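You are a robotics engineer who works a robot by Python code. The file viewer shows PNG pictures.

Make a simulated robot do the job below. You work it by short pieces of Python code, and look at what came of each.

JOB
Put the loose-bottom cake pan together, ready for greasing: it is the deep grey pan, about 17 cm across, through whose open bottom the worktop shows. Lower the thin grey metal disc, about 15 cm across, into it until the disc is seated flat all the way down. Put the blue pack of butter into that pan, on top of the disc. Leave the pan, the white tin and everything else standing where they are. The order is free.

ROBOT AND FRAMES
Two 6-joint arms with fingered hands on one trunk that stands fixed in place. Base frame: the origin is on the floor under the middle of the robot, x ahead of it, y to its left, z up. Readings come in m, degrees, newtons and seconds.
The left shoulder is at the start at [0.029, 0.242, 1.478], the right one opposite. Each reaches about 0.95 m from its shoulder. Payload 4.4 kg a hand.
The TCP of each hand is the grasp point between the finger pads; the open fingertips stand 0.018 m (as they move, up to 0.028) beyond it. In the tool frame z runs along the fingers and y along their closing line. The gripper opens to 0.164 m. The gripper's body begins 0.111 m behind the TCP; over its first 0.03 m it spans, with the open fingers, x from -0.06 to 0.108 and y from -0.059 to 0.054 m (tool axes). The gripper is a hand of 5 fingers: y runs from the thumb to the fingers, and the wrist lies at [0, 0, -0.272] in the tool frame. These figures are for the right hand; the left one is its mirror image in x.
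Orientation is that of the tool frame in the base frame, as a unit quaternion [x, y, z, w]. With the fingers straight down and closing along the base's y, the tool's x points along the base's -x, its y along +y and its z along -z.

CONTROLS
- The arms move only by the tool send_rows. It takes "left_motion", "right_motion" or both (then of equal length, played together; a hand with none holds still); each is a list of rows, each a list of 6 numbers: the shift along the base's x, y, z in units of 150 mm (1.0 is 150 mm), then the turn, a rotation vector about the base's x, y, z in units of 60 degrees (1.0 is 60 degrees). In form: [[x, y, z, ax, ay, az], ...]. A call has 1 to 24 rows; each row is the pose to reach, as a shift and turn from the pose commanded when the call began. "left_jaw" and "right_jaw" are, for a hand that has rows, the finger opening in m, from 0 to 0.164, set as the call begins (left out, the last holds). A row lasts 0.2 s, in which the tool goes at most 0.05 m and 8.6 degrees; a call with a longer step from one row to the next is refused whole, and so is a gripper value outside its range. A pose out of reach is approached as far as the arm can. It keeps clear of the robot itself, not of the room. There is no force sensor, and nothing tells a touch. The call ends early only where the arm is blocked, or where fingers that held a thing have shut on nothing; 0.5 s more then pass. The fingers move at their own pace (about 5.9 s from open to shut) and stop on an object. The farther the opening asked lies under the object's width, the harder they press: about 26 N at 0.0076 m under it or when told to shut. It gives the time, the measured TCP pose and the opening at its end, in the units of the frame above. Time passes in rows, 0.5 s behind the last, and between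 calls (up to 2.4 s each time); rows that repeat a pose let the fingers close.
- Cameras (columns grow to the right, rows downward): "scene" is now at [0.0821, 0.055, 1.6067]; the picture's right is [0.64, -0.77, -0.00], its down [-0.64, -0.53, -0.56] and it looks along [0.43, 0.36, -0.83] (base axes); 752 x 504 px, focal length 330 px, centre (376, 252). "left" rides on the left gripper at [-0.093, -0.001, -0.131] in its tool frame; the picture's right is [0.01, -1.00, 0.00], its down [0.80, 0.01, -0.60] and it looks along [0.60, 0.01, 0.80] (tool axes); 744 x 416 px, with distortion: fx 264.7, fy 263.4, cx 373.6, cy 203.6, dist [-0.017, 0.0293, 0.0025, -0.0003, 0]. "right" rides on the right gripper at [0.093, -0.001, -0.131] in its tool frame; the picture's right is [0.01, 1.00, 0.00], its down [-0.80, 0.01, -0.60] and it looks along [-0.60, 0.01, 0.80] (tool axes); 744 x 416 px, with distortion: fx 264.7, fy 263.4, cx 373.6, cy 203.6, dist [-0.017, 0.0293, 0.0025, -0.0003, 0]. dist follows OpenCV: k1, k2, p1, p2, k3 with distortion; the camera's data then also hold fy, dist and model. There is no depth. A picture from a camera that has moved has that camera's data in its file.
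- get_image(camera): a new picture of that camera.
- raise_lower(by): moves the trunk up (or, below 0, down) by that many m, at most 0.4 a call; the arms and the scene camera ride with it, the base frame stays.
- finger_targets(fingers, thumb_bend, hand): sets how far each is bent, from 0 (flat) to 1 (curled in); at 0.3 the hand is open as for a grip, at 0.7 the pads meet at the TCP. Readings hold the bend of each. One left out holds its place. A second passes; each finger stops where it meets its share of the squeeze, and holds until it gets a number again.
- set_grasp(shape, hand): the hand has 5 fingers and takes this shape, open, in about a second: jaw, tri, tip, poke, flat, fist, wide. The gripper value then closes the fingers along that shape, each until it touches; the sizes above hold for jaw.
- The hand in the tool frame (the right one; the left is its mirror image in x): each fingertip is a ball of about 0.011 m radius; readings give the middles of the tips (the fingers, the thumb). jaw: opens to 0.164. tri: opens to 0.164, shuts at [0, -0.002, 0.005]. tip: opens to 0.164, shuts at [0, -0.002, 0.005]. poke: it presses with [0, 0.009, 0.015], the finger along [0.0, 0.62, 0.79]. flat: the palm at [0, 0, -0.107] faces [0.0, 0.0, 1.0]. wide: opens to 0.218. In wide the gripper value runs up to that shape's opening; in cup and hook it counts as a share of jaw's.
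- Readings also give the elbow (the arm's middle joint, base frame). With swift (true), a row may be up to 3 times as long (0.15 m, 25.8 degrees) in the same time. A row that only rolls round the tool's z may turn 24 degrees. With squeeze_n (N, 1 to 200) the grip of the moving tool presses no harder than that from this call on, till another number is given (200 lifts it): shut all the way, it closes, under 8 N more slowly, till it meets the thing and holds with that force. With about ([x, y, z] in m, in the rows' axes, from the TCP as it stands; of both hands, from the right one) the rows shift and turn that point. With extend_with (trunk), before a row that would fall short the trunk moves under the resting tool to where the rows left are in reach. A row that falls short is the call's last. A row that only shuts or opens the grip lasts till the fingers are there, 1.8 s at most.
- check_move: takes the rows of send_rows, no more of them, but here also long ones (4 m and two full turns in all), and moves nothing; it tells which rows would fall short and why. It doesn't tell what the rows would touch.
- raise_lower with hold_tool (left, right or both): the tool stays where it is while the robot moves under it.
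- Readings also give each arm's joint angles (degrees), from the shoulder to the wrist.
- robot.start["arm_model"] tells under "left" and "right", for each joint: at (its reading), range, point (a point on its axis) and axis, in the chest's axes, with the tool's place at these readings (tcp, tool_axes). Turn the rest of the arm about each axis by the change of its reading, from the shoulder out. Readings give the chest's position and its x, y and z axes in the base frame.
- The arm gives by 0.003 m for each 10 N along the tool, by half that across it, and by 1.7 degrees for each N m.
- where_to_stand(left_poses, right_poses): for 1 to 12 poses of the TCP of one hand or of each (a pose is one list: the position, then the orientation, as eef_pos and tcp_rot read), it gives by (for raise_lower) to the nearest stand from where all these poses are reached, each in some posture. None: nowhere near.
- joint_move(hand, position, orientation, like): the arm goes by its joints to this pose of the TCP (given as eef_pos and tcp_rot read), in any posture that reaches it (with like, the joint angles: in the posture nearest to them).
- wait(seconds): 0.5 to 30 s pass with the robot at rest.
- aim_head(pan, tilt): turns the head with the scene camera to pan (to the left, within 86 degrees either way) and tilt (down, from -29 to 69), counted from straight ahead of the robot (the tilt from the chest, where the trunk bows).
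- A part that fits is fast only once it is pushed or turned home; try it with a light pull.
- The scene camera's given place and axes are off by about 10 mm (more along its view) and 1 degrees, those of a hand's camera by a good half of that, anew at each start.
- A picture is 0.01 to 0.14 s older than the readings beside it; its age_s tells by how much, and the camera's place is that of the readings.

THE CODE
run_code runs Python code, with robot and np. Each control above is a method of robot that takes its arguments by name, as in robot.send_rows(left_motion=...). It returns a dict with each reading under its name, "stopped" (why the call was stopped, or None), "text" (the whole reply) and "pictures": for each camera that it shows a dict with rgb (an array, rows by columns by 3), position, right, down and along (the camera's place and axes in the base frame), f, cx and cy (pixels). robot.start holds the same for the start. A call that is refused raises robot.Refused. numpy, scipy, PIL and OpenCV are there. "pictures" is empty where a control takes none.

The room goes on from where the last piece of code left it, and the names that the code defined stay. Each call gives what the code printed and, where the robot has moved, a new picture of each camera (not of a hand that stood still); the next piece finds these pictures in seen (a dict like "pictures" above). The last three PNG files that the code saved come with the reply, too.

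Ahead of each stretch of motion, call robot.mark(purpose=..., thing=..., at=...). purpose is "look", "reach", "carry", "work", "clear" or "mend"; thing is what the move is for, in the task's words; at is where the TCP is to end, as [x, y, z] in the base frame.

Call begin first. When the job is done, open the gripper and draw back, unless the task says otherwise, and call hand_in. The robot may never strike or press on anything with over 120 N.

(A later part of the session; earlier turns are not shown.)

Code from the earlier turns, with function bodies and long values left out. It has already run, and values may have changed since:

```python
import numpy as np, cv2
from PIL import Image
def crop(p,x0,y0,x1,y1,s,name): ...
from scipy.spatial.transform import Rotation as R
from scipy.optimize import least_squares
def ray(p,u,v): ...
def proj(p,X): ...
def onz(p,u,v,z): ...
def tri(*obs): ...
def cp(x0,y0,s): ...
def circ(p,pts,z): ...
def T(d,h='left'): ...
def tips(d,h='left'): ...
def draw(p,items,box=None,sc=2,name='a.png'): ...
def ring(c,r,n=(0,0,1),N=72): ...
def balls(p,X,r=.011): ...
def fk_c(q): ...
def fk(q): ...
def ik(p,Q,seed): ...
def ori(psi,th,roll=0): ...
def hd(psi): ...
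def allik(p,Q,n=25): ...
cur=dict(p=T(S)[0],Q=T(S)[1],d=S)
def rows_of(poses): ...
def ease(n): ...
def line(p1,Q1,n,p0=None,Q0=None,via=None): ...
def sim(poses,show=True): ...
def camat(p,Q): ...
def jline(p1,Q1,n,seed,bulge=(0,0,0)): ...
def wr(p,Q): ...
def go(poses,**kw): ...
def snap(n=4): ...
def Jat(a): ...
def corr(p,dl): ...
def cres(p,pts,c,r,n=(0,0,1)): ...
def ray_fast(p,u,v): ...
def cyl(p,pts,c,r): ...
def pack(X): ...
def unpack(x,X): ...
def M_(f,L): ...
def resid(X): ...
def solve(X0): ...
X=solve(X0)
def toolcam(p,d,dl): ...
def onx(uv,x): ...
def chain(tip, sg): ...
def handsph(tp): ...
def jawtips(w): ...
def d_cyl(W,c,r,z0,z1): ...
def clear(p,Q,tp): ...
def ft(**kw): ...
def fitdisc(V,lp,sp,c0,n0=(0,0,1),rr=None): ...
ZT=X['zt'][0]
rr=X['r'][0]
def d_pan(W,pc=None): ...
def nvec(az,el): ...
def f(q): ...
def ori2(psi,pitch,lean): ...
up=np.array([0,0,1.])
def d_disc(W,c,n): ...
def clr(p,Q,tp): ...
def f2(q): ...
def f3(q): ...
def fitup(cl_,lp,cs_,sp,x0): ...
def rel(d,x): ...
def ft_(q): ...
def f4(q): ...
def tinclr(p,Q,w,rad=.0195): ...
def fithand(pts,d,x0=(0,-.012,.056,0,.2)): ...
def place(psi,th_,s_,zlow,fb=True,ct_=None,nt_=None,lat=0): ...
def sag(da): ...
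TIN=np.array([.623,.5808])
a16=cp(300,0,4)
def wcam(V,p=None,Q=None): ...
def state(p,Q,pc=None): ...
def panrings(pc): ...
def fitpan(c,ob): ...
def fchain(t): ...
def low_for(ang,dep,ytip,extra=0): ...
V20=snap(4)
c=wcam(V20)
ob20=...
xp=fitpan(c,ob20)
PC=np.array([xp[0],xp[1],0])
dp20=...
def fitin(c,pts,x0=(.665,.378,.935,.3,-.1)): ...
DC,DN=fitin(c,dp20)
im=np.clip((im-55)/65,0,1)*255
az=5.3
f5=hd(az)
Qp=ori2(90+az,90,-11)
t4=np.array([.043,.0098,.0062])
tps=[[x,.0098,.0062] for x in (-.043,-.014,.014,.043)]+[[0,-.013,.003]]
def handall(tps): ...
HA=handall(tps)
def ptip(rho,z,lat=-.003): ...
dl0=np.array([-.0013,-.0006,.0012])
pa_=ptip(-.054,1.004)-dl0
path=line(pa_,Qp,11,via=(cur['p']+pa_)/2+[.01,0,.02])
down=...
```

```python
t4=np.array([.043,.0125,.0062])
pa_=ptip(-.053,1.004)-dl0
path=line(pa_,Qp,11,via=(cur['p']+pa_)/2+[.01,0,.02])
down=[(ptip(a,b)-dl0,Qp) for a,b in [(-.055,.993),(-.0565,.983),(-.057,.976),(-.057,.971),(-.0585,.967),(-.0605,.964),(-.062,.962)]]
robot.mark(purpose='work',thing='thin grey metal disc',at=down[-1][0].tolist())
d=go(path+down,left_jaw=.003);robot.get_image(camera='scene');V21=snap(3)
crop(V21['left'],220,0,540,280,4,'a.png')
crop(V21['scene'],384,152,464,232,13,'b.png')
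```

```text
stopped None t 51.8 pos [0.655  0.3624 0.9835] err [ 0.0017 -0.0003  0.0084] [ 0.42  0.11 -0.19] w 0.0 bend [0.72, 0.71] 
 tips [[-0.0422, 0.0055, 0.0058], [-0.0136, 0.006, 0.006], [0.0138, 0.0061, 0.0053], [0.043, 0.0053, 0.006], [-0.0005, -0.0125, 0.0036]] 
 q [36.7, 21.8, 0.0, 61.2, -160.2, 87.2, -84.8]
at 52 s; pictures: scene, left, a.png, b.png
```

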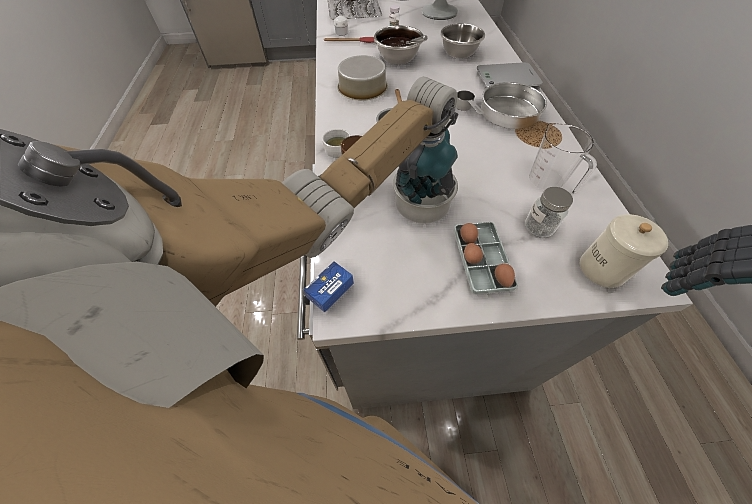

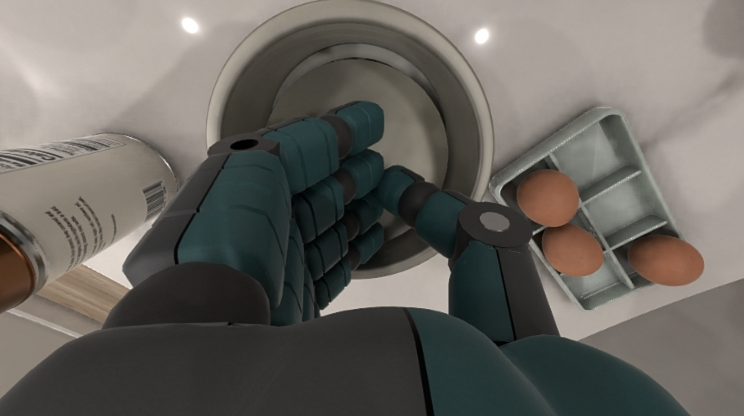

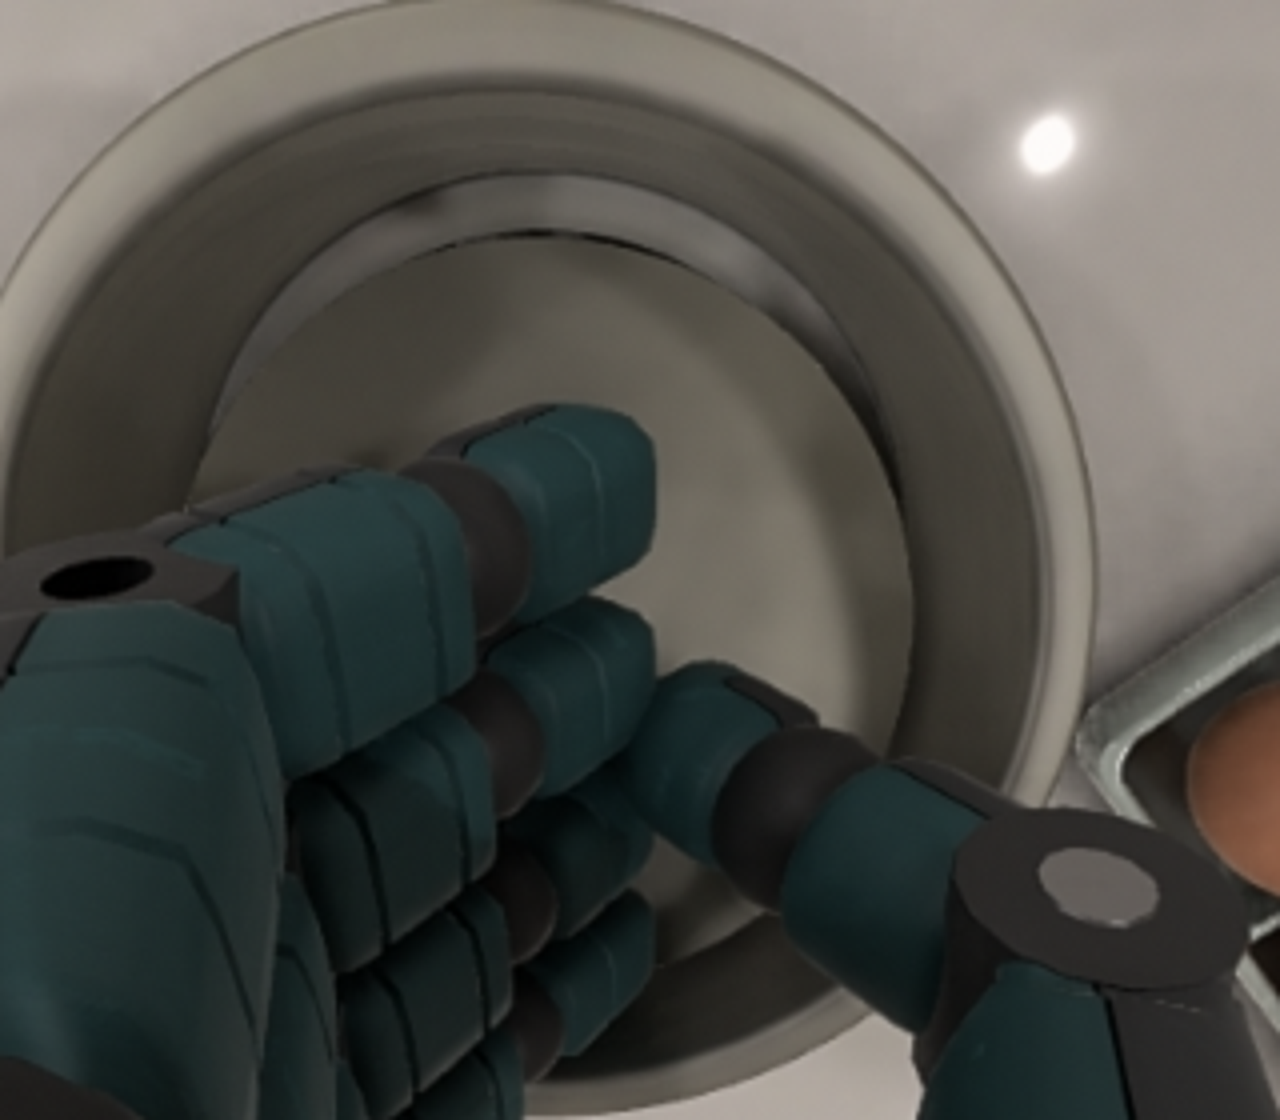

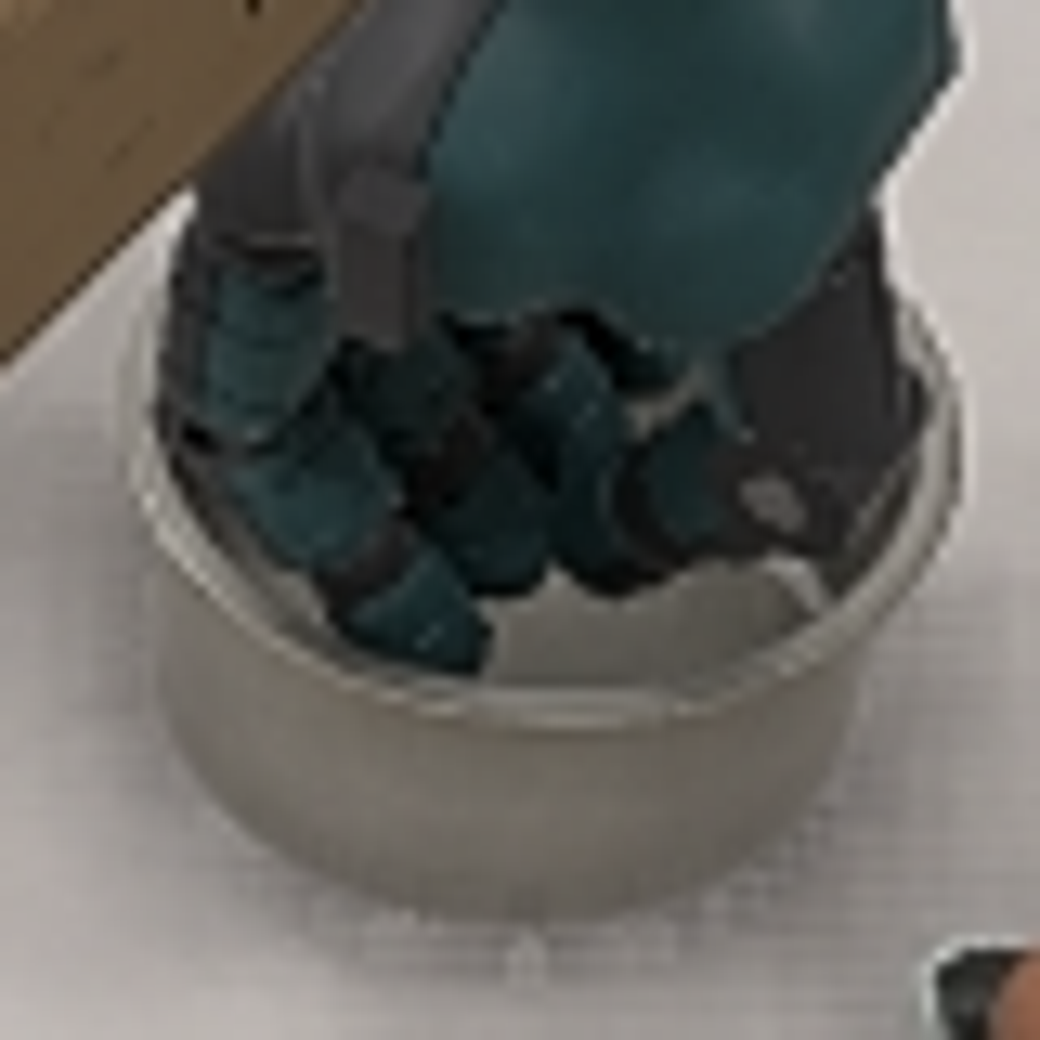

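```python
a21=cp(220,0,4);c=wcam(V21)
ob21=dict(rout=M_(a21,[(10,275),(80,175),(190,80),(330,12),(650,10),(790,70),(920,175),(1020,310),(1080,460),(1099,600),(1085,720),(820,1050),(700,1100),(580,1116)]),
 rin=M_(a21,[(12,460),(50,350),(130,240),(240,150),(360,100),(490,84),(620,97),(760,153),(880,245),(975,370),(1030,510),(1040,640),(1015,770),(820,1000),(700,1060),(580,1080)]),
 bot=[],led=M_(a21,[(230,375),(275,295),(350,228),(440,186),(530,172),(630,183),(720,222),(800,287),(860,365)]),hole=M_(a21,[(460,241),(500,233),(545,230),(600,236),(650,250)]))
def fitpan(c,ob):
    def f(q):
        x,y,z,H,ro,ri,rb,rl,rh=q
        g=lambda k,*a: cres(c,ob[k],*a) if len(ob.get(k,[])) else []
        return np.r_[g('rout',[x,y,z+H-.0005],ro),g('rin',[x,y,z+H-.001],ri),g('bot',[x,y,z+.0005],rb),g('led',[x,y,z+.0015],rl),g('hole',[x,y,z+.001],rh),(q[3:]-[.076,.0858,.077,.077,.0746,.065])/[.001,.0003,.0005,.001,.0007,.0007]*.5]
    o=least_squares(f,[*PC[:2],ZT,.0755,.086,.0765,.0765,.075,.066],x_scale=.01);print(o.x.round(4),np.sqrt((o.fun**2).mean()).round(2));return o.x
xp=fitpan(c,ob21);PC=np.array([xp[0],xp[1],0]);ZR=xp[2]+xp[3]-.001
DC,DN=fitin(c,M_(a21,[(205,460),(240,385),(300,318),(380,270),(470,245),(545,238),(620,246),(700,272),(780,323),(845,395),(893,485),(914,600),(908,700),(895,745),(755,918),(690,957)]))
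W=tips(V21['d']);print('tip4 rho',((W[3]-PC)@f5).round(4),((W[3]-PC)@hd(az+90)).round(4),W[3][2],'over disc',((W-DC)@DN).round(4))
p,Q=T(V21['d']);HA=handall(V21['d']['left_fingertips']);print((d_pan(p+Q.apply(HA[:,:3]))-HA[:,3]).min())
im=V21['left']['rgb'][35:95,290:430].astype(float).mean(2);im=np.clip((im-25)/85,0,1)*255
Image.fromarray(im.astype(np.uint8)).resize((1400,600),Image.BICUBIC).save('b.png')
```

```text
[0.6675 0.3777 0.9118 0.0757 0.0856 0.0771 0.077  0.0752 0.0659] 0.69
c [0.666  0.3738 0.9367] off [-0.0015 -0.0039] tilt 24.8 az -16.8 z 0.9062 0.9672 maxr 0.077 [ 0.9 -0.6 -0.9 -0.2  0.8  0.5  0.2 -0.3 -0.5 -0.1 -0.1  0.6 -0.1 -0.2
  0.6 -0.5]
tip4 rho -0.0549 -0.0086 0.9694981159782229 over disc [0.0573 0.0412 0.0266 0.01   0.0387]
0.005027861665552316
at 52 s; pictures: b.png
```

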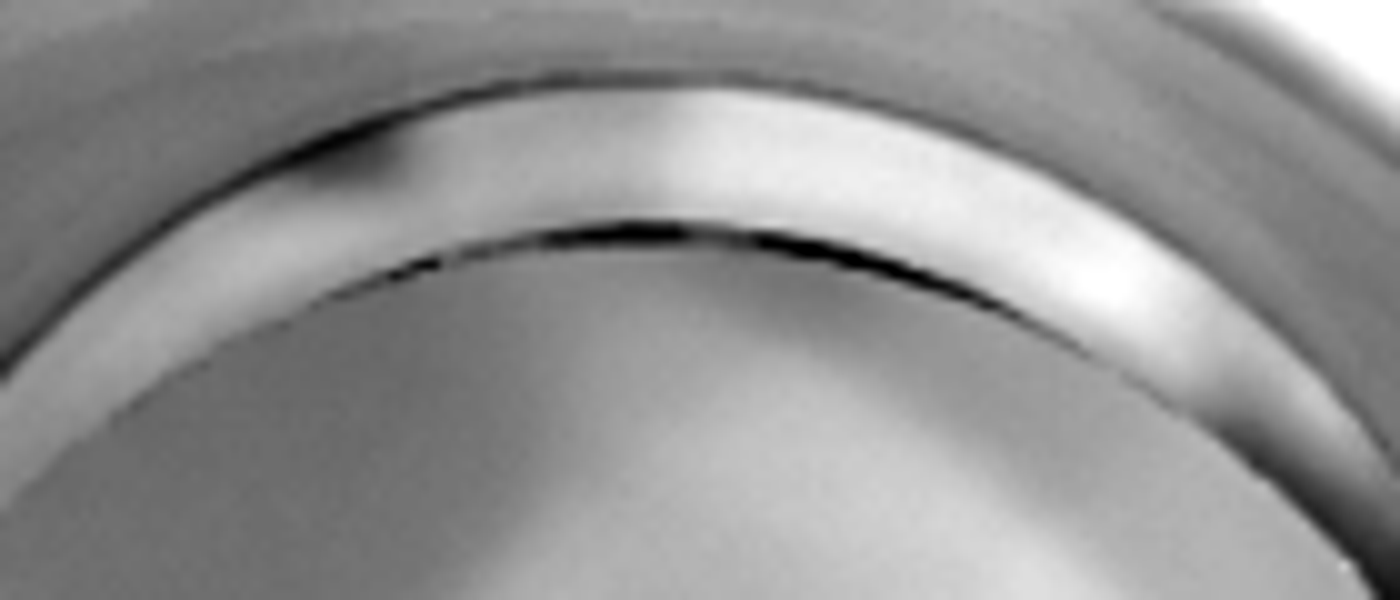

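```python
pz=cur['p'].copy()
path=[(pz-a*f5+[0,0,-b],Qp) for a,b in [(.002,.003),(.0045,.006),(.007,.008),(.009,.008)]]
d=go(path);robot.get_image(camera='scene');V22=snap(3)
crop(V22['left'],220,0,540,280,4,'a.png')
crop(V22['scene'],384,152,464,232,13,'b.png')
```

```text
stopped None t 53.2 pos [0.6476 0.3626 0.9809] err [0.0033 0.0007 0.0138] [ 0.52  0.69 -0.29] w 0.0 bend [0.72, 0.71] 
 tips [[-0.0429, 0.005, 0.0053], [-0.0139, 0.005, 0.0049], [0.0137, 0.0047, 0.0056], [0.0432, 0.0058, 0.0051], [-0.0005, -0.0125, 0.0036]] 
 q [35.9, 21.7, 0.0, 62.4, -160.5, 88.1, -84.7]
at 53 s; pictures: scene, left, a.png, b.png
```

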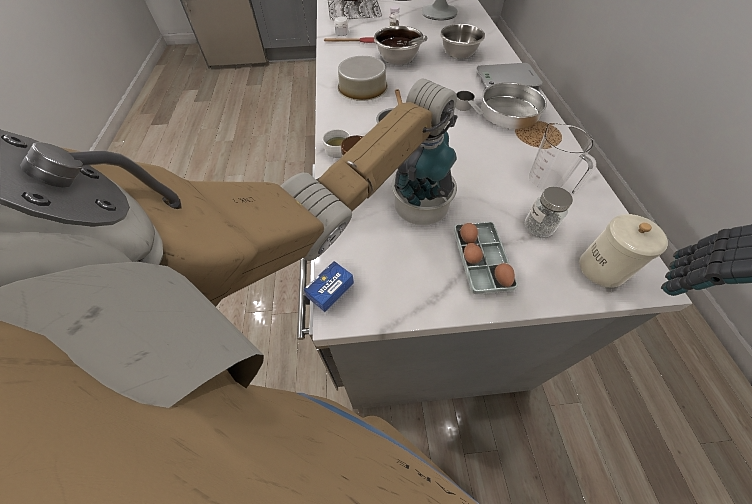

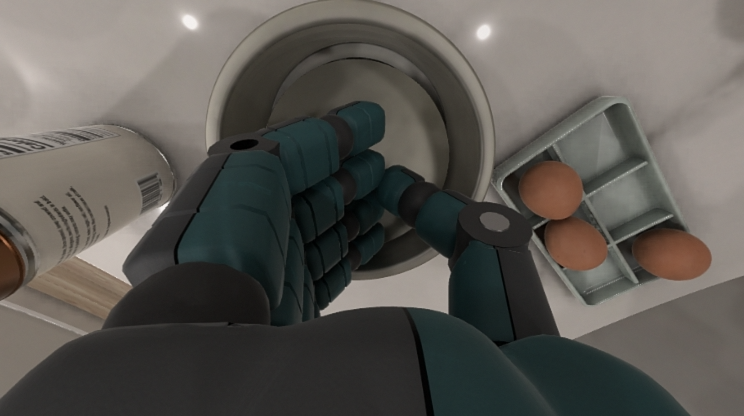

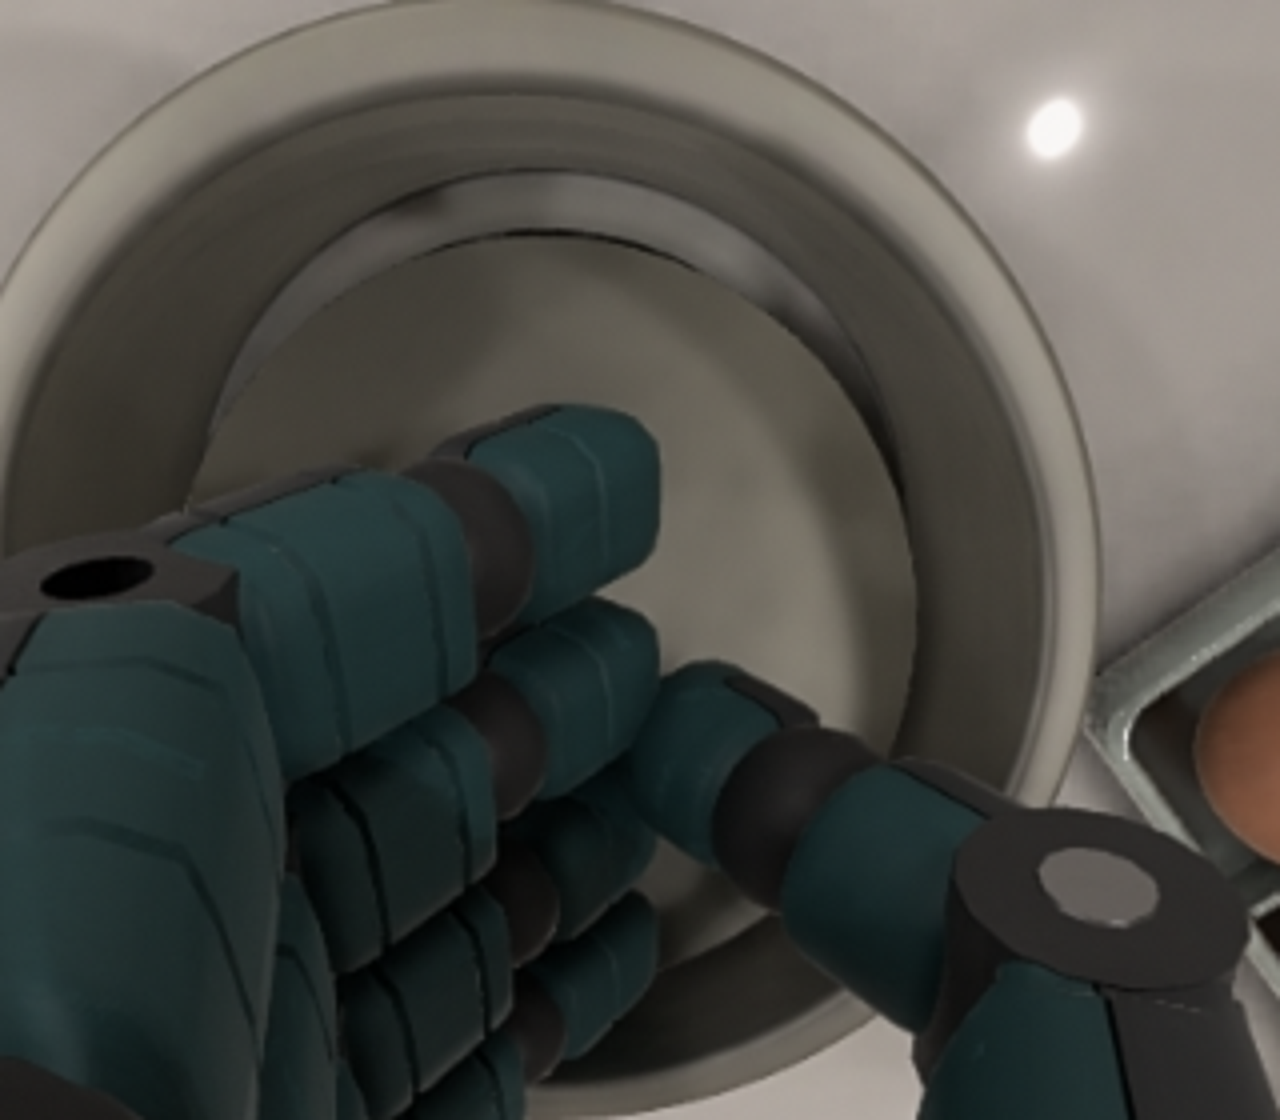

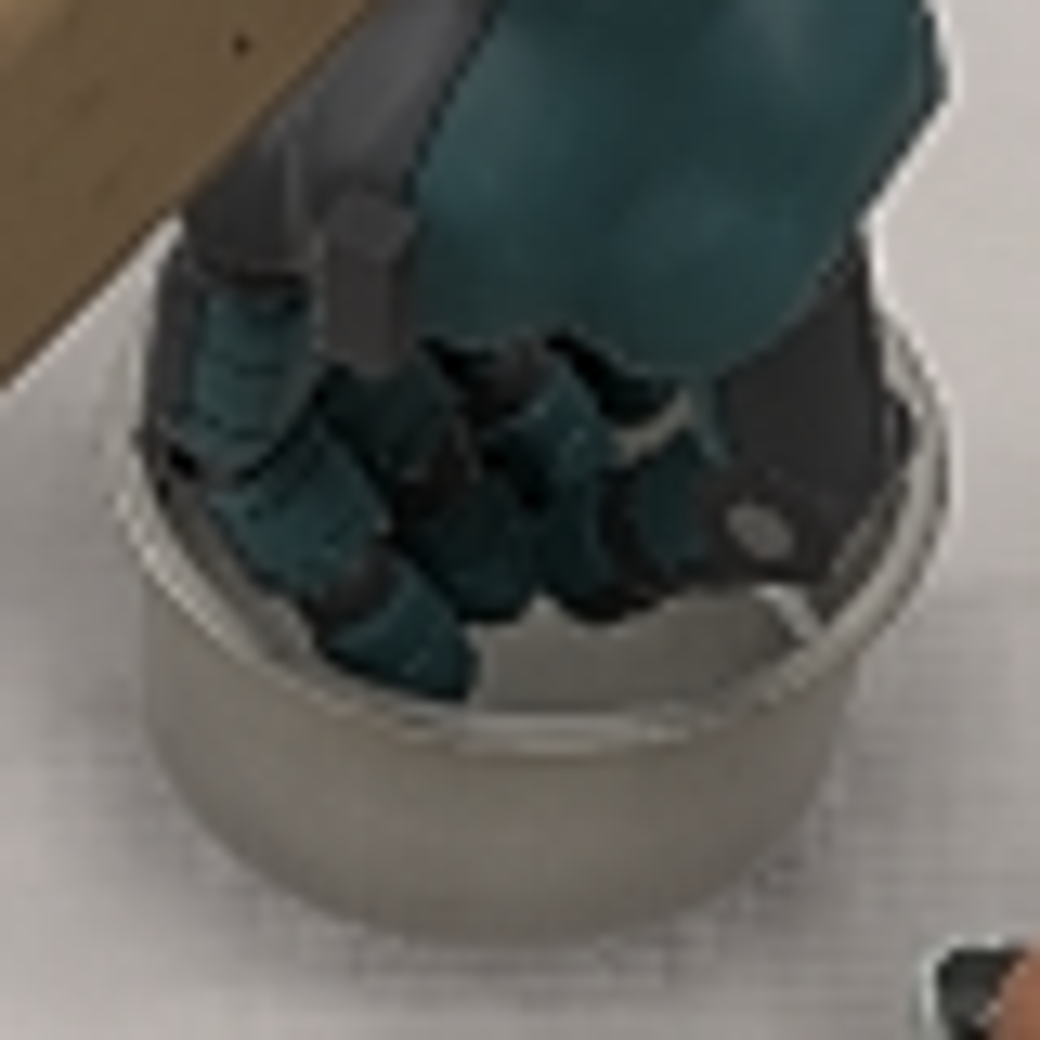

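```python
import time
def mini(mu,azs,rho,h=.002,F=12.,Hf=0.,Tm=1.6):
    # batch of simple rigid-disc runs, one per press azimuth (deg from the low side)
    B=len(azs);Rw=.0745;a=.0652;tt_=.00075;r0=.073-tt_;N=240;ph_=np.linspace(0,2*np.pi,N,endpoint=False);L=np.c_[r0*np.cos(ph_),r0*np.sin(ph_),0*ph_]
    th0=np.radians(21);c=np.tile([-.0042,0,r0*np.sin(th0)+tt_],(B,1));M=np.tile(R.from_euler('y',th0).as_matrix(),(B,1,1))
    m=2.;I=m*.0015;k=3e5;dt=4e-4;v=np.zeros((B,3));w=np.zeros((B,3));sp=np.zeros((B,5,3))
    A=np.radians(azs);fl=np.c_[rho*np.cos(A)+.004,rho*np.sin(A),0*A];bi=np.arange(B)
    for it in range(int(Tm/dt)):
        E=c[:,None]+np.einsum('bij,nj->bni',M,L);rad=np.hypot(E[...,0],E[...,1]);n=M[:,:,2]
        side=(E[...,1]*n[:,0,None]-E[...,0]*n[:,1,None])>0
        dw=Rw-rad-tt_;da=np.maximum(a-rad,0);dz=np.maximum(E[...,2]-h,0);dh=np.hypot(da,dz)+1e-9;dl=dh-tt_;df=E[...,2]-tt_
        Fo=np.zeros((B,3));Fo[:,2]=-.65;To=np.zeros((B,3))
        for j,(dd_,ms) in enumerate([(dw,side),(dw,~side),(dl,side),(dl,~side),(df,side|True)]):
            i=np.where(ms,dd_,9).argmin(1);pen=np.maximum(-dd_[bi,i],0);P=E[bi,i];er=np.c_[P[:,:2]/rad[bi,i,None],np.zeros(B)]
            nn=-er if j<2 else ((-er*da[bi,i,None]+np.outer(dz[bi,i],up))/dh[bi,i,None] if j<4 else np.tile(up,(B,1)))
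            ar=P-nn*tt_-c;vp=v+np.cross(w,ar);vn=(vp*nn).sum(1);fn=np.maximum(k*pen-100*vn*(pen>0),0)
            s_=sp[:,j]+vp*dt;s_-=nn*(s_*nn).sum(1)[:,None];mg=np.linalg.norm(s_,axis=1)*k+1e-12;s_*=np.minimum(1,mu*fn/mg)[:,None];sp[:,j]=s_
            f_=nn*fn[:,None]-k*s_;Fo+=f_;To+=np.cross(ar,f_)
        g=min(1,it*dt/.5);ar=np.einsum('bij,bj->bi',M,fl);f_=np.tile([-Hf*F*g,0,-F*g],(B,1));Fo+=f_;To+=np.cross(ar,f_)
        v+=dt*(Fo/m-15*v);w+=dt*(To/I-15*w);c=c+v*dt;M=R.from_rotvec(w*dt).as_matrix()@M
    n=M[:,:,2];return [(int(z),round(float(np.degrees(np.arccos(q[2])))),round(float(np.degrees(np.arctan2(q[1],q[0]))))) for z,q in zip(azs,n)]
t0=time.time()
for mu in [.2,.3,.4,.5]:
    print(mu,mini(mu,[60,75,90,105,120,135,150,175],.058),round(time.time()-t0))
```

```text
0.2 [(60, 19, 51), (75, 19, 68), (90, 19, 85), (105, 19, 104), (120, 19, 122), (135, 0, 90), (150, 0, -160), (175, 0, -156)] 3
0.3 [(60, 19, 49), (75, 19, 69), (90, 19, 94), (105, 19, 14), (120, 18, 11), (135, 18, 9), (150, 18, 6), (175, 18, 1)] 5
0.4 [(60, 19, 46), (75, 19, 69), (90, 19, 17), (105, 18, 13), (120, 18, 11), (135, 18, 8), (150, 18, 5), (175, 18, 1)] 8
0.5 [(60, 19, 43), (75, 19, 24), (90, 19, 16), (105, 18, 13), (120, 18, 10), (135, 18, 8), (150, 18, 5), (175, 18, 1)] 10
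at 53 s; pictures: none, as the robot has not moved
```

```python
for mu in [.3,.4,.5]:
  for Hf in [.3,.7,1.2,1.8]:
    print(mu,Hf,mini(mu,[178,178,178,178,160,130],np.array([.048,.054,.060,.066,.056,.056]),F=8,Hf=Hf,Tm=1.4))
```

```text
0.3 0.3 [(178, 18, 0), (178, 18, 0), (178, 18, 0), (178, 17, 0), (160, 18, 3), (130, 18, 8)]
0.3 0.7 [(178, 18, 0), (178, 18, 1), (178, 18, 1), (178, 0, 136), (160, 18, 4), (130, 19, 8)]
0.3 1.2 [(178, 19, 0), (178, 18, 0), (178, 18, 0), (178, 0, -142), (160, 18, 4), (130, 18, 10)]
0.3 1.8 [(178, 18, 0), (178, 18, 0), (178, 0, -138), (178, 0, 147), (160, 18, 5), (130, 18, 11)]
0.4 0.3 [(178, 18, 0), (178, 18, 0), (178, 18, 0), (178, 17, 0), (160, 18, 3), (130, 18, 7)]
0.4 0.7 [(178, 18, 0), (178, 18, 1), (178, 18, 0), (178, 17, 0), (160, 18, 4), (130, 19, 8)]
0.4 1.2 [(178, 19, 0), (178, 18, 0), (178, 18, 0), (178, 0, 157), (160, 18, 4), (130, 19, 9)]
0.4 1.8 [(178, 19, 1), (178, 18, 2), (178, 0, -141), (178, 0, -167), (160, 19, 5), (130, 19, 11)]
0.5 0.3 [(178, 18, 0), (178, 18, 0), (178, 18, 0), (178, 17, 0), (160, 18, 3), (130, 18, 7)]
0.5 0.7 [(178, 19, 0), (178, 18, 0), (178, 18, 0), (178, 17, 0), (160, 18, 4), (130, 19, 8)]
0.5 1.2 [(178, 19, 0), (178, 18, 0), (178, 18, 0), (178, 0, -172), (160, 18, 4), (130, 19, 9)]
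0.5 1.8 [(178, 20, 0), (178, 18, 0), (178, 16, 1), (178, 14, 2), (160, 18, 3), (130, 20, 5)]
at 53 s; pictures: none, as the robot has not moved
```

```python
for mu in [.3,.45]:
  for Hf in [.3,.8,1.5]:
    print(mu,Hf,mini(mu,[178,178,178,170,170],np.array([.065,.068,.071,.068,.071]),F=8,Hf=Hf,Tm=1.4))
c=wcam(V21);pts=M_(a21,[(205,460),(240,385),(300,318),(380,270),(470,245),(545,238),(620,246),(700,272),(780,323),(845,395),(893,485),(914,600),(908,700),(895,745),(755,918),(690,957)])
def fa_(q):
    t=np.radians(q[1]);h=hd(q[0]);return cres(c,pts,PC+q[2]*h+[0,0,xp[2]+.001+rr*np.sin(t)],rr,np.sin(t)*h+np.cos(t)*up)
o=least_squares(fa_,[0,19.5,-.0046],x_scale=[10,5,.005]);print(o.x,o.fun.round(1))
for uv in [(323,65),(400,71)]:
    w=onz(c,*uv,xp[2]+.002)-PC;print(np.degrees(np.arctan2(w[1],w[0])))
ob22={k:[(u+.5,v-.2) for u,v in L] for k,L in ob21.items()};xp22=fitpan(wcam(V22),ob22)
s22=corr(V22['scene'],X['cs']);b22=cp(384,152,13)
print(circ(s22,M_(b22,[(112,490),(160,590),(260,680),(400,740),(560,762),(720,735),(850,660),(930,555),(950,470),(930,390)]),.985))
```

```text
0.3 0.3 [(178, 17, 0), (178, 0, -162), (178, 0, 149), (170, 17, 2), (170, 0, 163)]
0.3 0.8 [(178, 0, -171), (178, 0, 132), (178, 0, -160), (170, 0, 127), (170, 0, -142)]
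0.3 1.5 [(178, 0, -124), (178, 0, 129), (178, 0, -142), (170, 0, -173), (170, 0, -157)]
0.45 0.3 [(178, 17, 0), (178, 17, 0), (178, 0, -147), (170, 17, 2), (170, 0, 135)]
0.45 0.8 [(178, 0, -124), (178, 0, -142), (178, 0, 176), (170, 0, -158), (170, 0, 177)]
0.45 1.5 [(178, 0, 144), (178, 0, 167), (178, 0, 165), (170, 0, -170), (170, 0, 145)]
[ 1.62148447e+00  2.02810746e+01 -3.33517299e-03] [ 1.2 -0.6 -1.2 -0.5  0.6  0.5  0.3 -0.1 -0.1  0.2 -0.   0.3 -0.6 -0.7
  0.7 -0. ]
26.347487376855
-26.967197597505645
[0.6599 0.3777 0.9091 0.0757 0.0856 0.0772 0.077  0.0749 0.0655] 0.65
(array([0.6582, 0.3754, 0.0848]), np.float64(0.0012))
at 53 s; pictures: none, as the robot has not moved
```

```python
PC=np.array([.6595,.3772,0]);ZR=.9855;az=1.;f1_=hd(az);psq=-4
Qq=ori(psq,63,180)
def thumb_at(rho,z,w): return PC+rho*f1_+[0,0,z]-Qq.apply([0,-.014-w/2,.003])-dl0
pz=cur['p'].copy()
pu=pz+.006*f5+[0,0,.055];pv=thumb_at(-.051,1.025,.03)
lift=[(pz+a*f5+[0,0,b],Qp) for a,b in [(.003,.010),(.006,.026),(.006,.045)]]
n=13;tt=np.cumsum(np.r_[.7,[1]*(n-2),.6]);tt/=tt[-1];rv=(Qq*Qp.inv()).as_rotvec();via=(lift[-1][0]+pv)/2+[.02,0,.035]
turn=[((1-t)**2*lift[-1][0]+2*t*(1-t)*via+t*t*pv,R.from_rotvec(rv*t)*Qp) for t in tt]
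dn=[(thumb_at(-.052,z,.03),Qq) for z in [1.012,.998,.987,.982]]
sim(lift+turn+dn)
for i,(p,Q) in enumerate(lift+turn+dn):
    HA=handall(jawtips(min(.03,.004*i)));W=p+dl0+Q.apply(HA[:,:3]);dp=d_pan(W)-HA[:,3];cam=(p+Q.apply([[-.093,0,-.135]]))
    print(dp[:72].min().round(4),dp[72:].min().round(4),(d_cyl(np.r_[W,cam],TIN,.041,.9,1.038)-.025).min().round(3),end=' | ')
```

```text
[0.647 0.362 0.977] [  35.   21.    0.   64. -160.   88.  -84.] 0.0 step 0.01 0.0
[0.65  0.362 0.993] [  36.   22.    0.   65. -160.   90.  -84.] 0.0 step 0.016 0.0
[0.65  0.362 1.012] [  36.   23.    0.   67. -159.   93.  -83.] 0.0 step 0.019 0.0
[0.649 0.363 1.016] [  35.   24.    0.   69. -157.   93.  -78.] 0.0 step 0.004 4.7
[0.646 0.365 1.021] [  34.   24.    0.   71. -156.   93.  -71.] 0.0 step 0.006 6.7
[0.642 0.366 1.024] [  33.   25.    0.   73. -154.   93.  -64.] 0.0 step 0.005 6.7
[0.638 0.367 1.027] [  31.   26.    0.   76. -152.   92.  -57.] 0.0 step 0.005 6.7
[0.634 0.369 1.029] [  29.   27.    0.   78. -151.   92.  -50.] 0.0 step 0.005 6.7
[0.629 0.37  1.03 ] [  28.   28.    0.   81. -150.   91.  -43.] 0.0 step 0.005 6.7
[0.623 0.371 1.03 ] [  26.   28.    0.   84. -149.   90.  -36.] 0.0 step 0.006 6.7
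[0.617 0.373 1.029] [  24.   29.    0.   86. -149.   89.  -29.] 0.0 step 0.006 6.7
[0.611 0.374 1.027] [  21.   29.    0.   89. -148.   87.  -22.] 0.0 step 0.007 6.7
[0.604 0.375 1.025] [  19.   29.    0.   91. -149.   86.  -15.] 0.0 step 0.008 6.7
[0.596 0.377 1.021] [  17.   29.    0.   93. -149.   84.   -8.] 0.0 step 0.009 6.7
[0.588 0.378 1.016] [  14.   29.    0.   96. -150.   83.   -1.] 0.0 step 0.009 6.7
[0.583 0.379 1.013] [  13.   29.    0.   97. -151.   82.    3.] 0.0 step 0.006 4.0
[0.582 0.379 1.   ] [  12.   28.    0.   96. -152.   80.    3.] 0.0 step 0.013 0.0
[0.582 0.379 0.986] [  12.   27.    0.   94. -152.   78.    2.] 0.0 step 0.014 0.0
[0.582 0.379 0.975] [  12.   27.    0.   93. -153.   77.    1.] 0.0 step 0.011 0.0
[0.582 0.379 0.97 ] [  12.   26.    0.   92. -153.   76.    0.] 0.0 step 0.005 0.0
every row is in reach
left fingertips at the last pose, as now bent (base frame): [[0.582, 0.421, 0.964], [0.58, 0.393, 0.964], [0.578, 0.365, 0.964], [0.576, 0.336, 0.964], [0.593, 0.378, 0.973]]
0.002 0.0131 0.106 | 0.009 0.0223 0.104 | 0.0137 0.0278 0.105 | 0.013 0.0293 0.101 | 0.0122 0.0326 0.095 | 0.0116 0.036 0.087 | 0.0112 0.0393 0.081 | 0.011 0.0425 0.077 | 0.0111 0.0455 0.075 | 0.0109 0.0476 0.077 | 0.0102 0.0482 0.081 | 0.0098 0.047 0.087 | 0.009 0.0436 0.092 | 0.0054 0.038 0.096 | 0.003 0.0307 0.1 | 0.0038 0.0255 0.103 | 0.0014 0.0148 0.103 | 0.0059 0.0068 0.097 | 0.0087 0.0047 0.091 | 0.0087 0.0047 0.089 |
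at 53 s; pictures: scene
```

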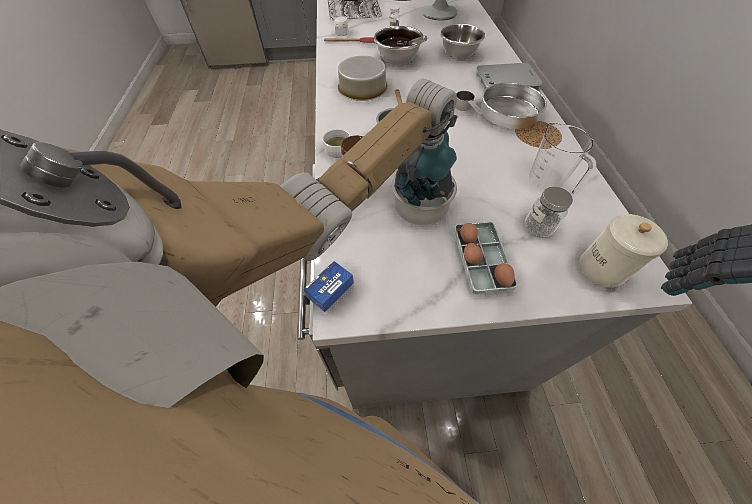

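```python
pv=thumb_at(-.052,1.03,.04);via=(lift[-1][0]+pv)/2+[.005,0,.045]
turn=[((1-t)**2*lift[-1][0]+2*t*(1-t)*via+t*t*pv,R.from_rotvec(rv*t)*Qp) for t in tt]
dn=[(thumb_at(-.052,z,.04),Qq) for z in [1.015,.999,.987,.982]]
cl_=[]
for i,(p,Q) in enumerate(lift+turn+dn):
    HA=handall(jawtips(min(.04,.004*i)));cl_.append((d_pan(p+dl0+Q.apply(HA[:,:3]))-HA[:,3]).min().round(4))
print(np.array(cl_))
if min(cl_[1:])>.004:
    robot.mark(purpose='mend',thing='thin grey metal disc',at=dn[-1][0].tolist())
    d=go(lift+turn+dn,left_jaw=.04);robot.get_image(camera='scene');V23=snap(3)
    draw(wcam(V23),panrings(PC),(280,0,620,280),4,'a.png')
    crop(V23['scene'],360,140,464,236,11,'b.png')
```

```text
[0.002  0.009  0.0137 0.0122 0.0119 0.013  0.015  0.0166 0.0173 0.0181
 0.019  0.0166 0.0143 0.0117 0.0111 0.0126 0.0103 0.0072 0.0047 0.0047]
stopped None t 57.6 pos [0.576  0.3782 0.9684] err [-0.0012 -0.0009  0.0004] [-0.37  0.18 -0.01] w 0.0399 bend [0.6, 0.6] 
 tips [[-0.0431, 0.0307, 0.0062], [-0.0135, 0.0305, 0.0057], [0.014, 0.0314, 0.0064], [0.0424, 0.0309, 0.0062], [-0.0004, -0.0346, 0.0032]] 
 q [11.0, 26.6, 0.0, 92.1, -152.8, 75.2, 0.3]
at 58 s; pictures: scene, left, a.png, b.png
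```

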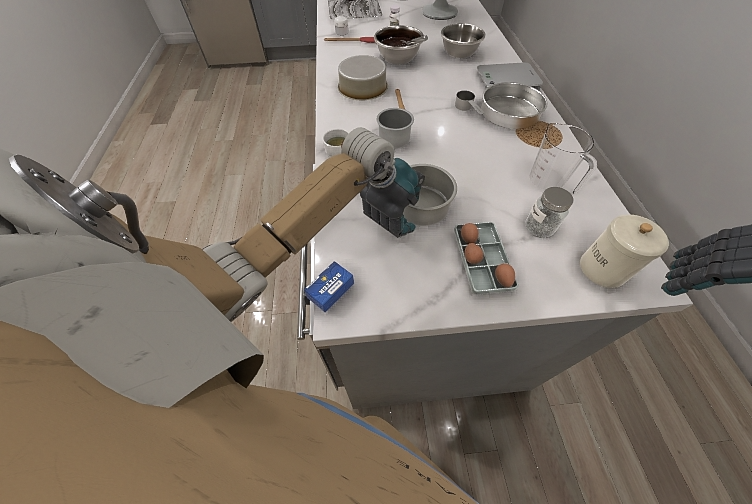

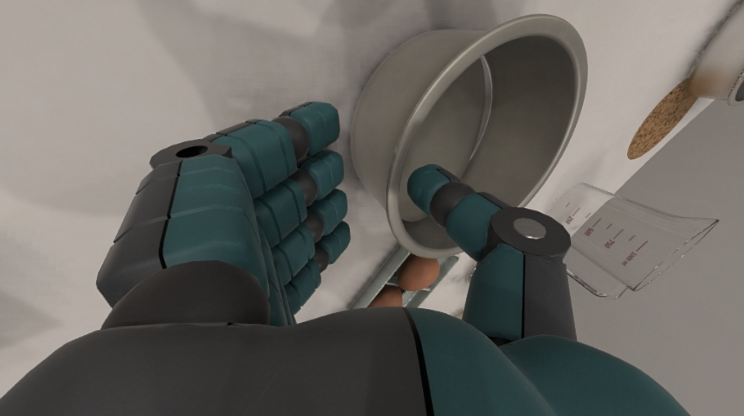

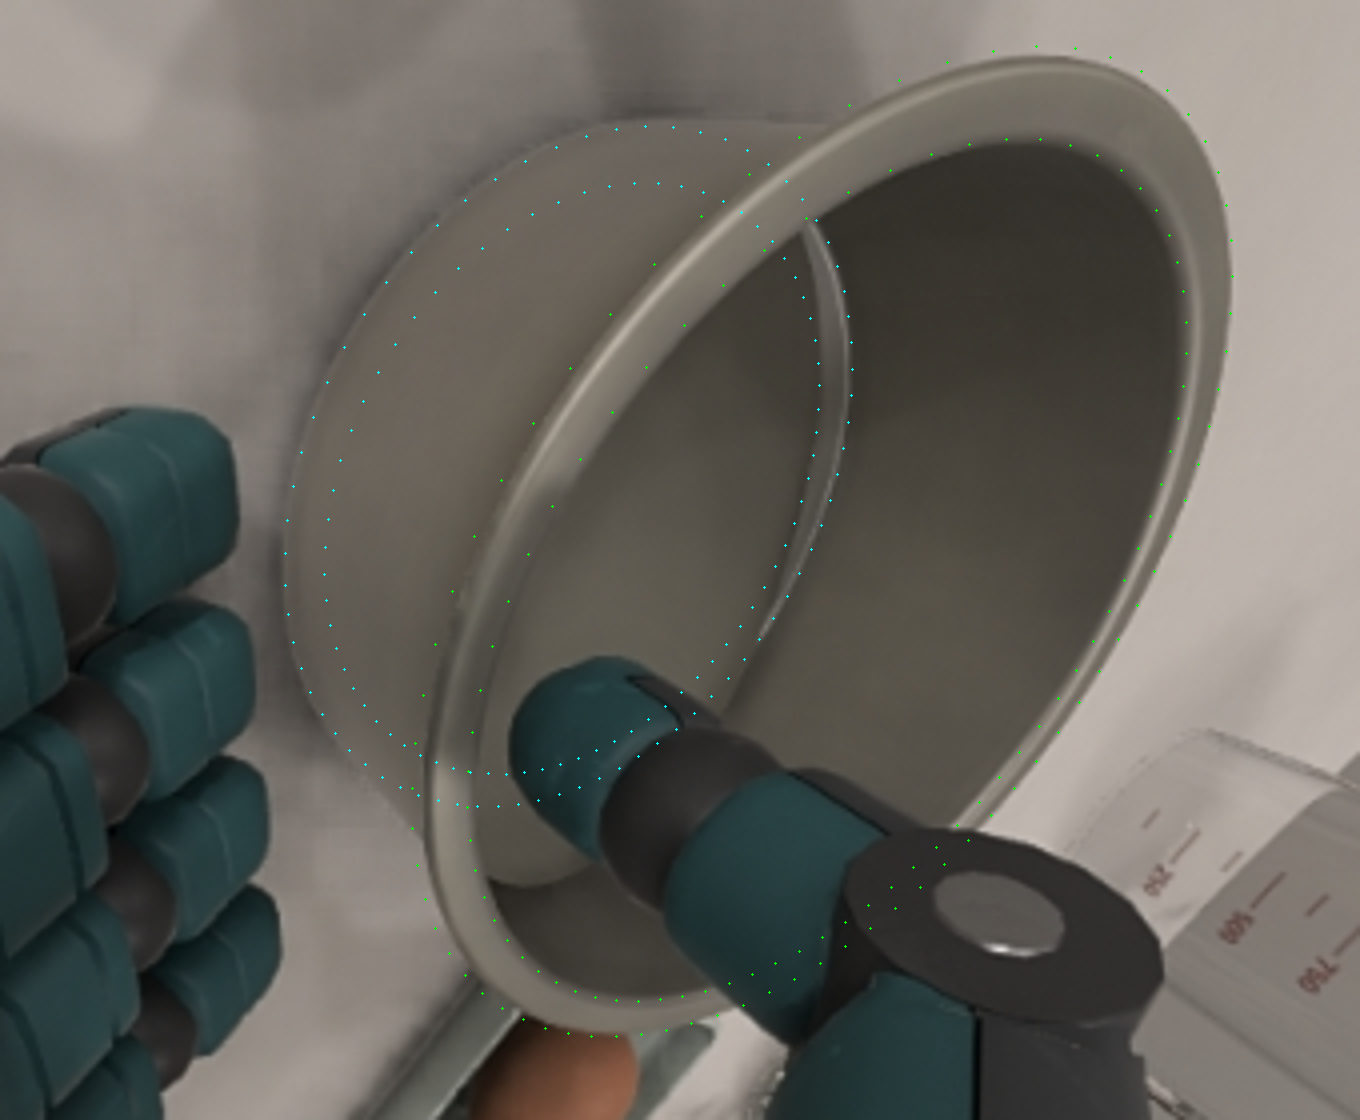

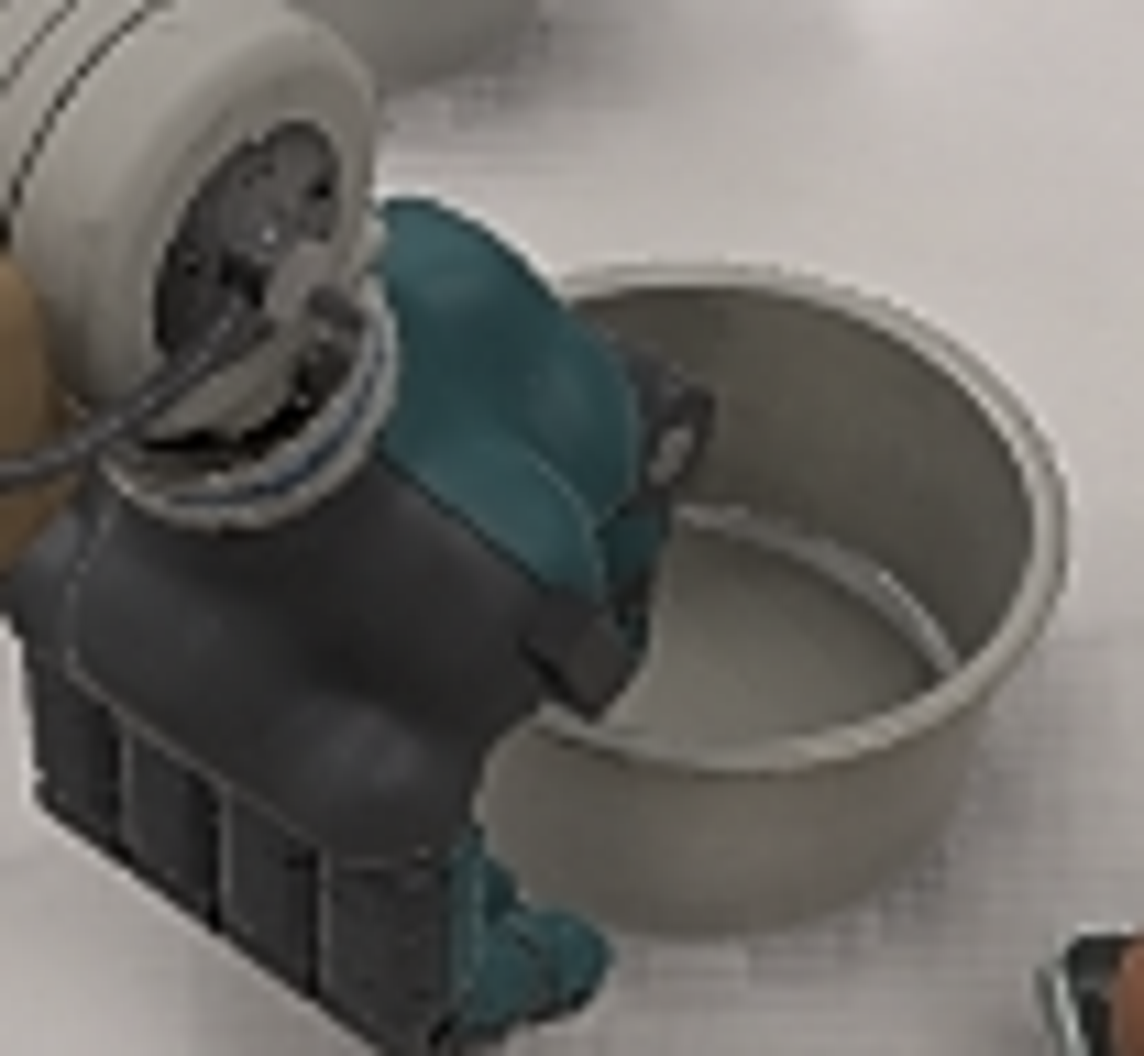

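```python
path=[(thumb_at(a,z,w),Qq) for a,z,w in [(-.053,.981,.034),(-.0545,.980,.028),(-.056,.979,.0225),(-.0575,.978,.017),(-.0585,.976,.015),(-.059,.973,.015),(-.059,.969,.015),(-.059,.966,.015)]]
robot.mark(purpose='work',thing='thin grey metal disc',at=path[-1][0].tolist())
d=go(path,left_jaw=.015,squeeze_n=24);print(((tips(d)-PC)@f1_).round(4),tips(d)[:,2].round(4))
V24a=snap(1)
d=go([path[-1]]*2,left_jaw=0.0);print(((tips(d)-PC)@f1_).round(4),tips(d)[:,2].round(4))
robot.get_image(camera='scene');V24=snap(3)
crop(V24a['left'],280,0,620,280,3,'c.png')
draw(wcam(V24),panrings(PC)[:2],(280,0,620,280),4,'a.png')
crop(V24['scene'],360,140,464,236,10,'b.png')
```

```text
stopped None t 59.7 pos [0.5805 0.378  0.9572] err [-0.0008 -0.0002 -0.0005] [-0.29  0.1   0.01] w 0.016 bend [0.66, 0.66] 
 tips [[-0.0439, 0.0194, 0.0062], [-0.0145, 0.0184, 0.0055], [0.0143, 0.0191, 0.0061], [0.0433, 0.0189, 0.0061], [0.0006, -0.0261, 0.0055]] 
 q [11.5, 25.8, 0.0, 89.9, -153.3, 73.6, -0.6]
[-0.0896 -0.0916 -0.0944 -0.0968 -0.0534] [0.9427 0.9439 0.9432 0.9434 0.9641]
stopped None t 65.0 pos [0.5801 0.3782 0.9575] err [-0.0012 -0.     -0.0002] [-0.33  0.1   0.17] w 0.0107 bend [0.69, 0.65] 
 tips [[-0.043, 0.0123, 0.0076], [-0.0141, 0.0134, 0.0076], [0.0141, 0.0121, 0.0065], [0.0435, 0.0122, 0.0073], [0.0001, -0.024, 0.0026]] 
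 q [11.5, 25.8, 0.0, 89.9, -153.4, 73.7, -0.5]
[-0.0833 -0.0867 -0.0884 -0.0906 -0.0569] [0.9449 0.9446 0.9463 0.9457 0.966 ]
at 66 s; pictures: scene, left, c.png, a.png, b.png
```

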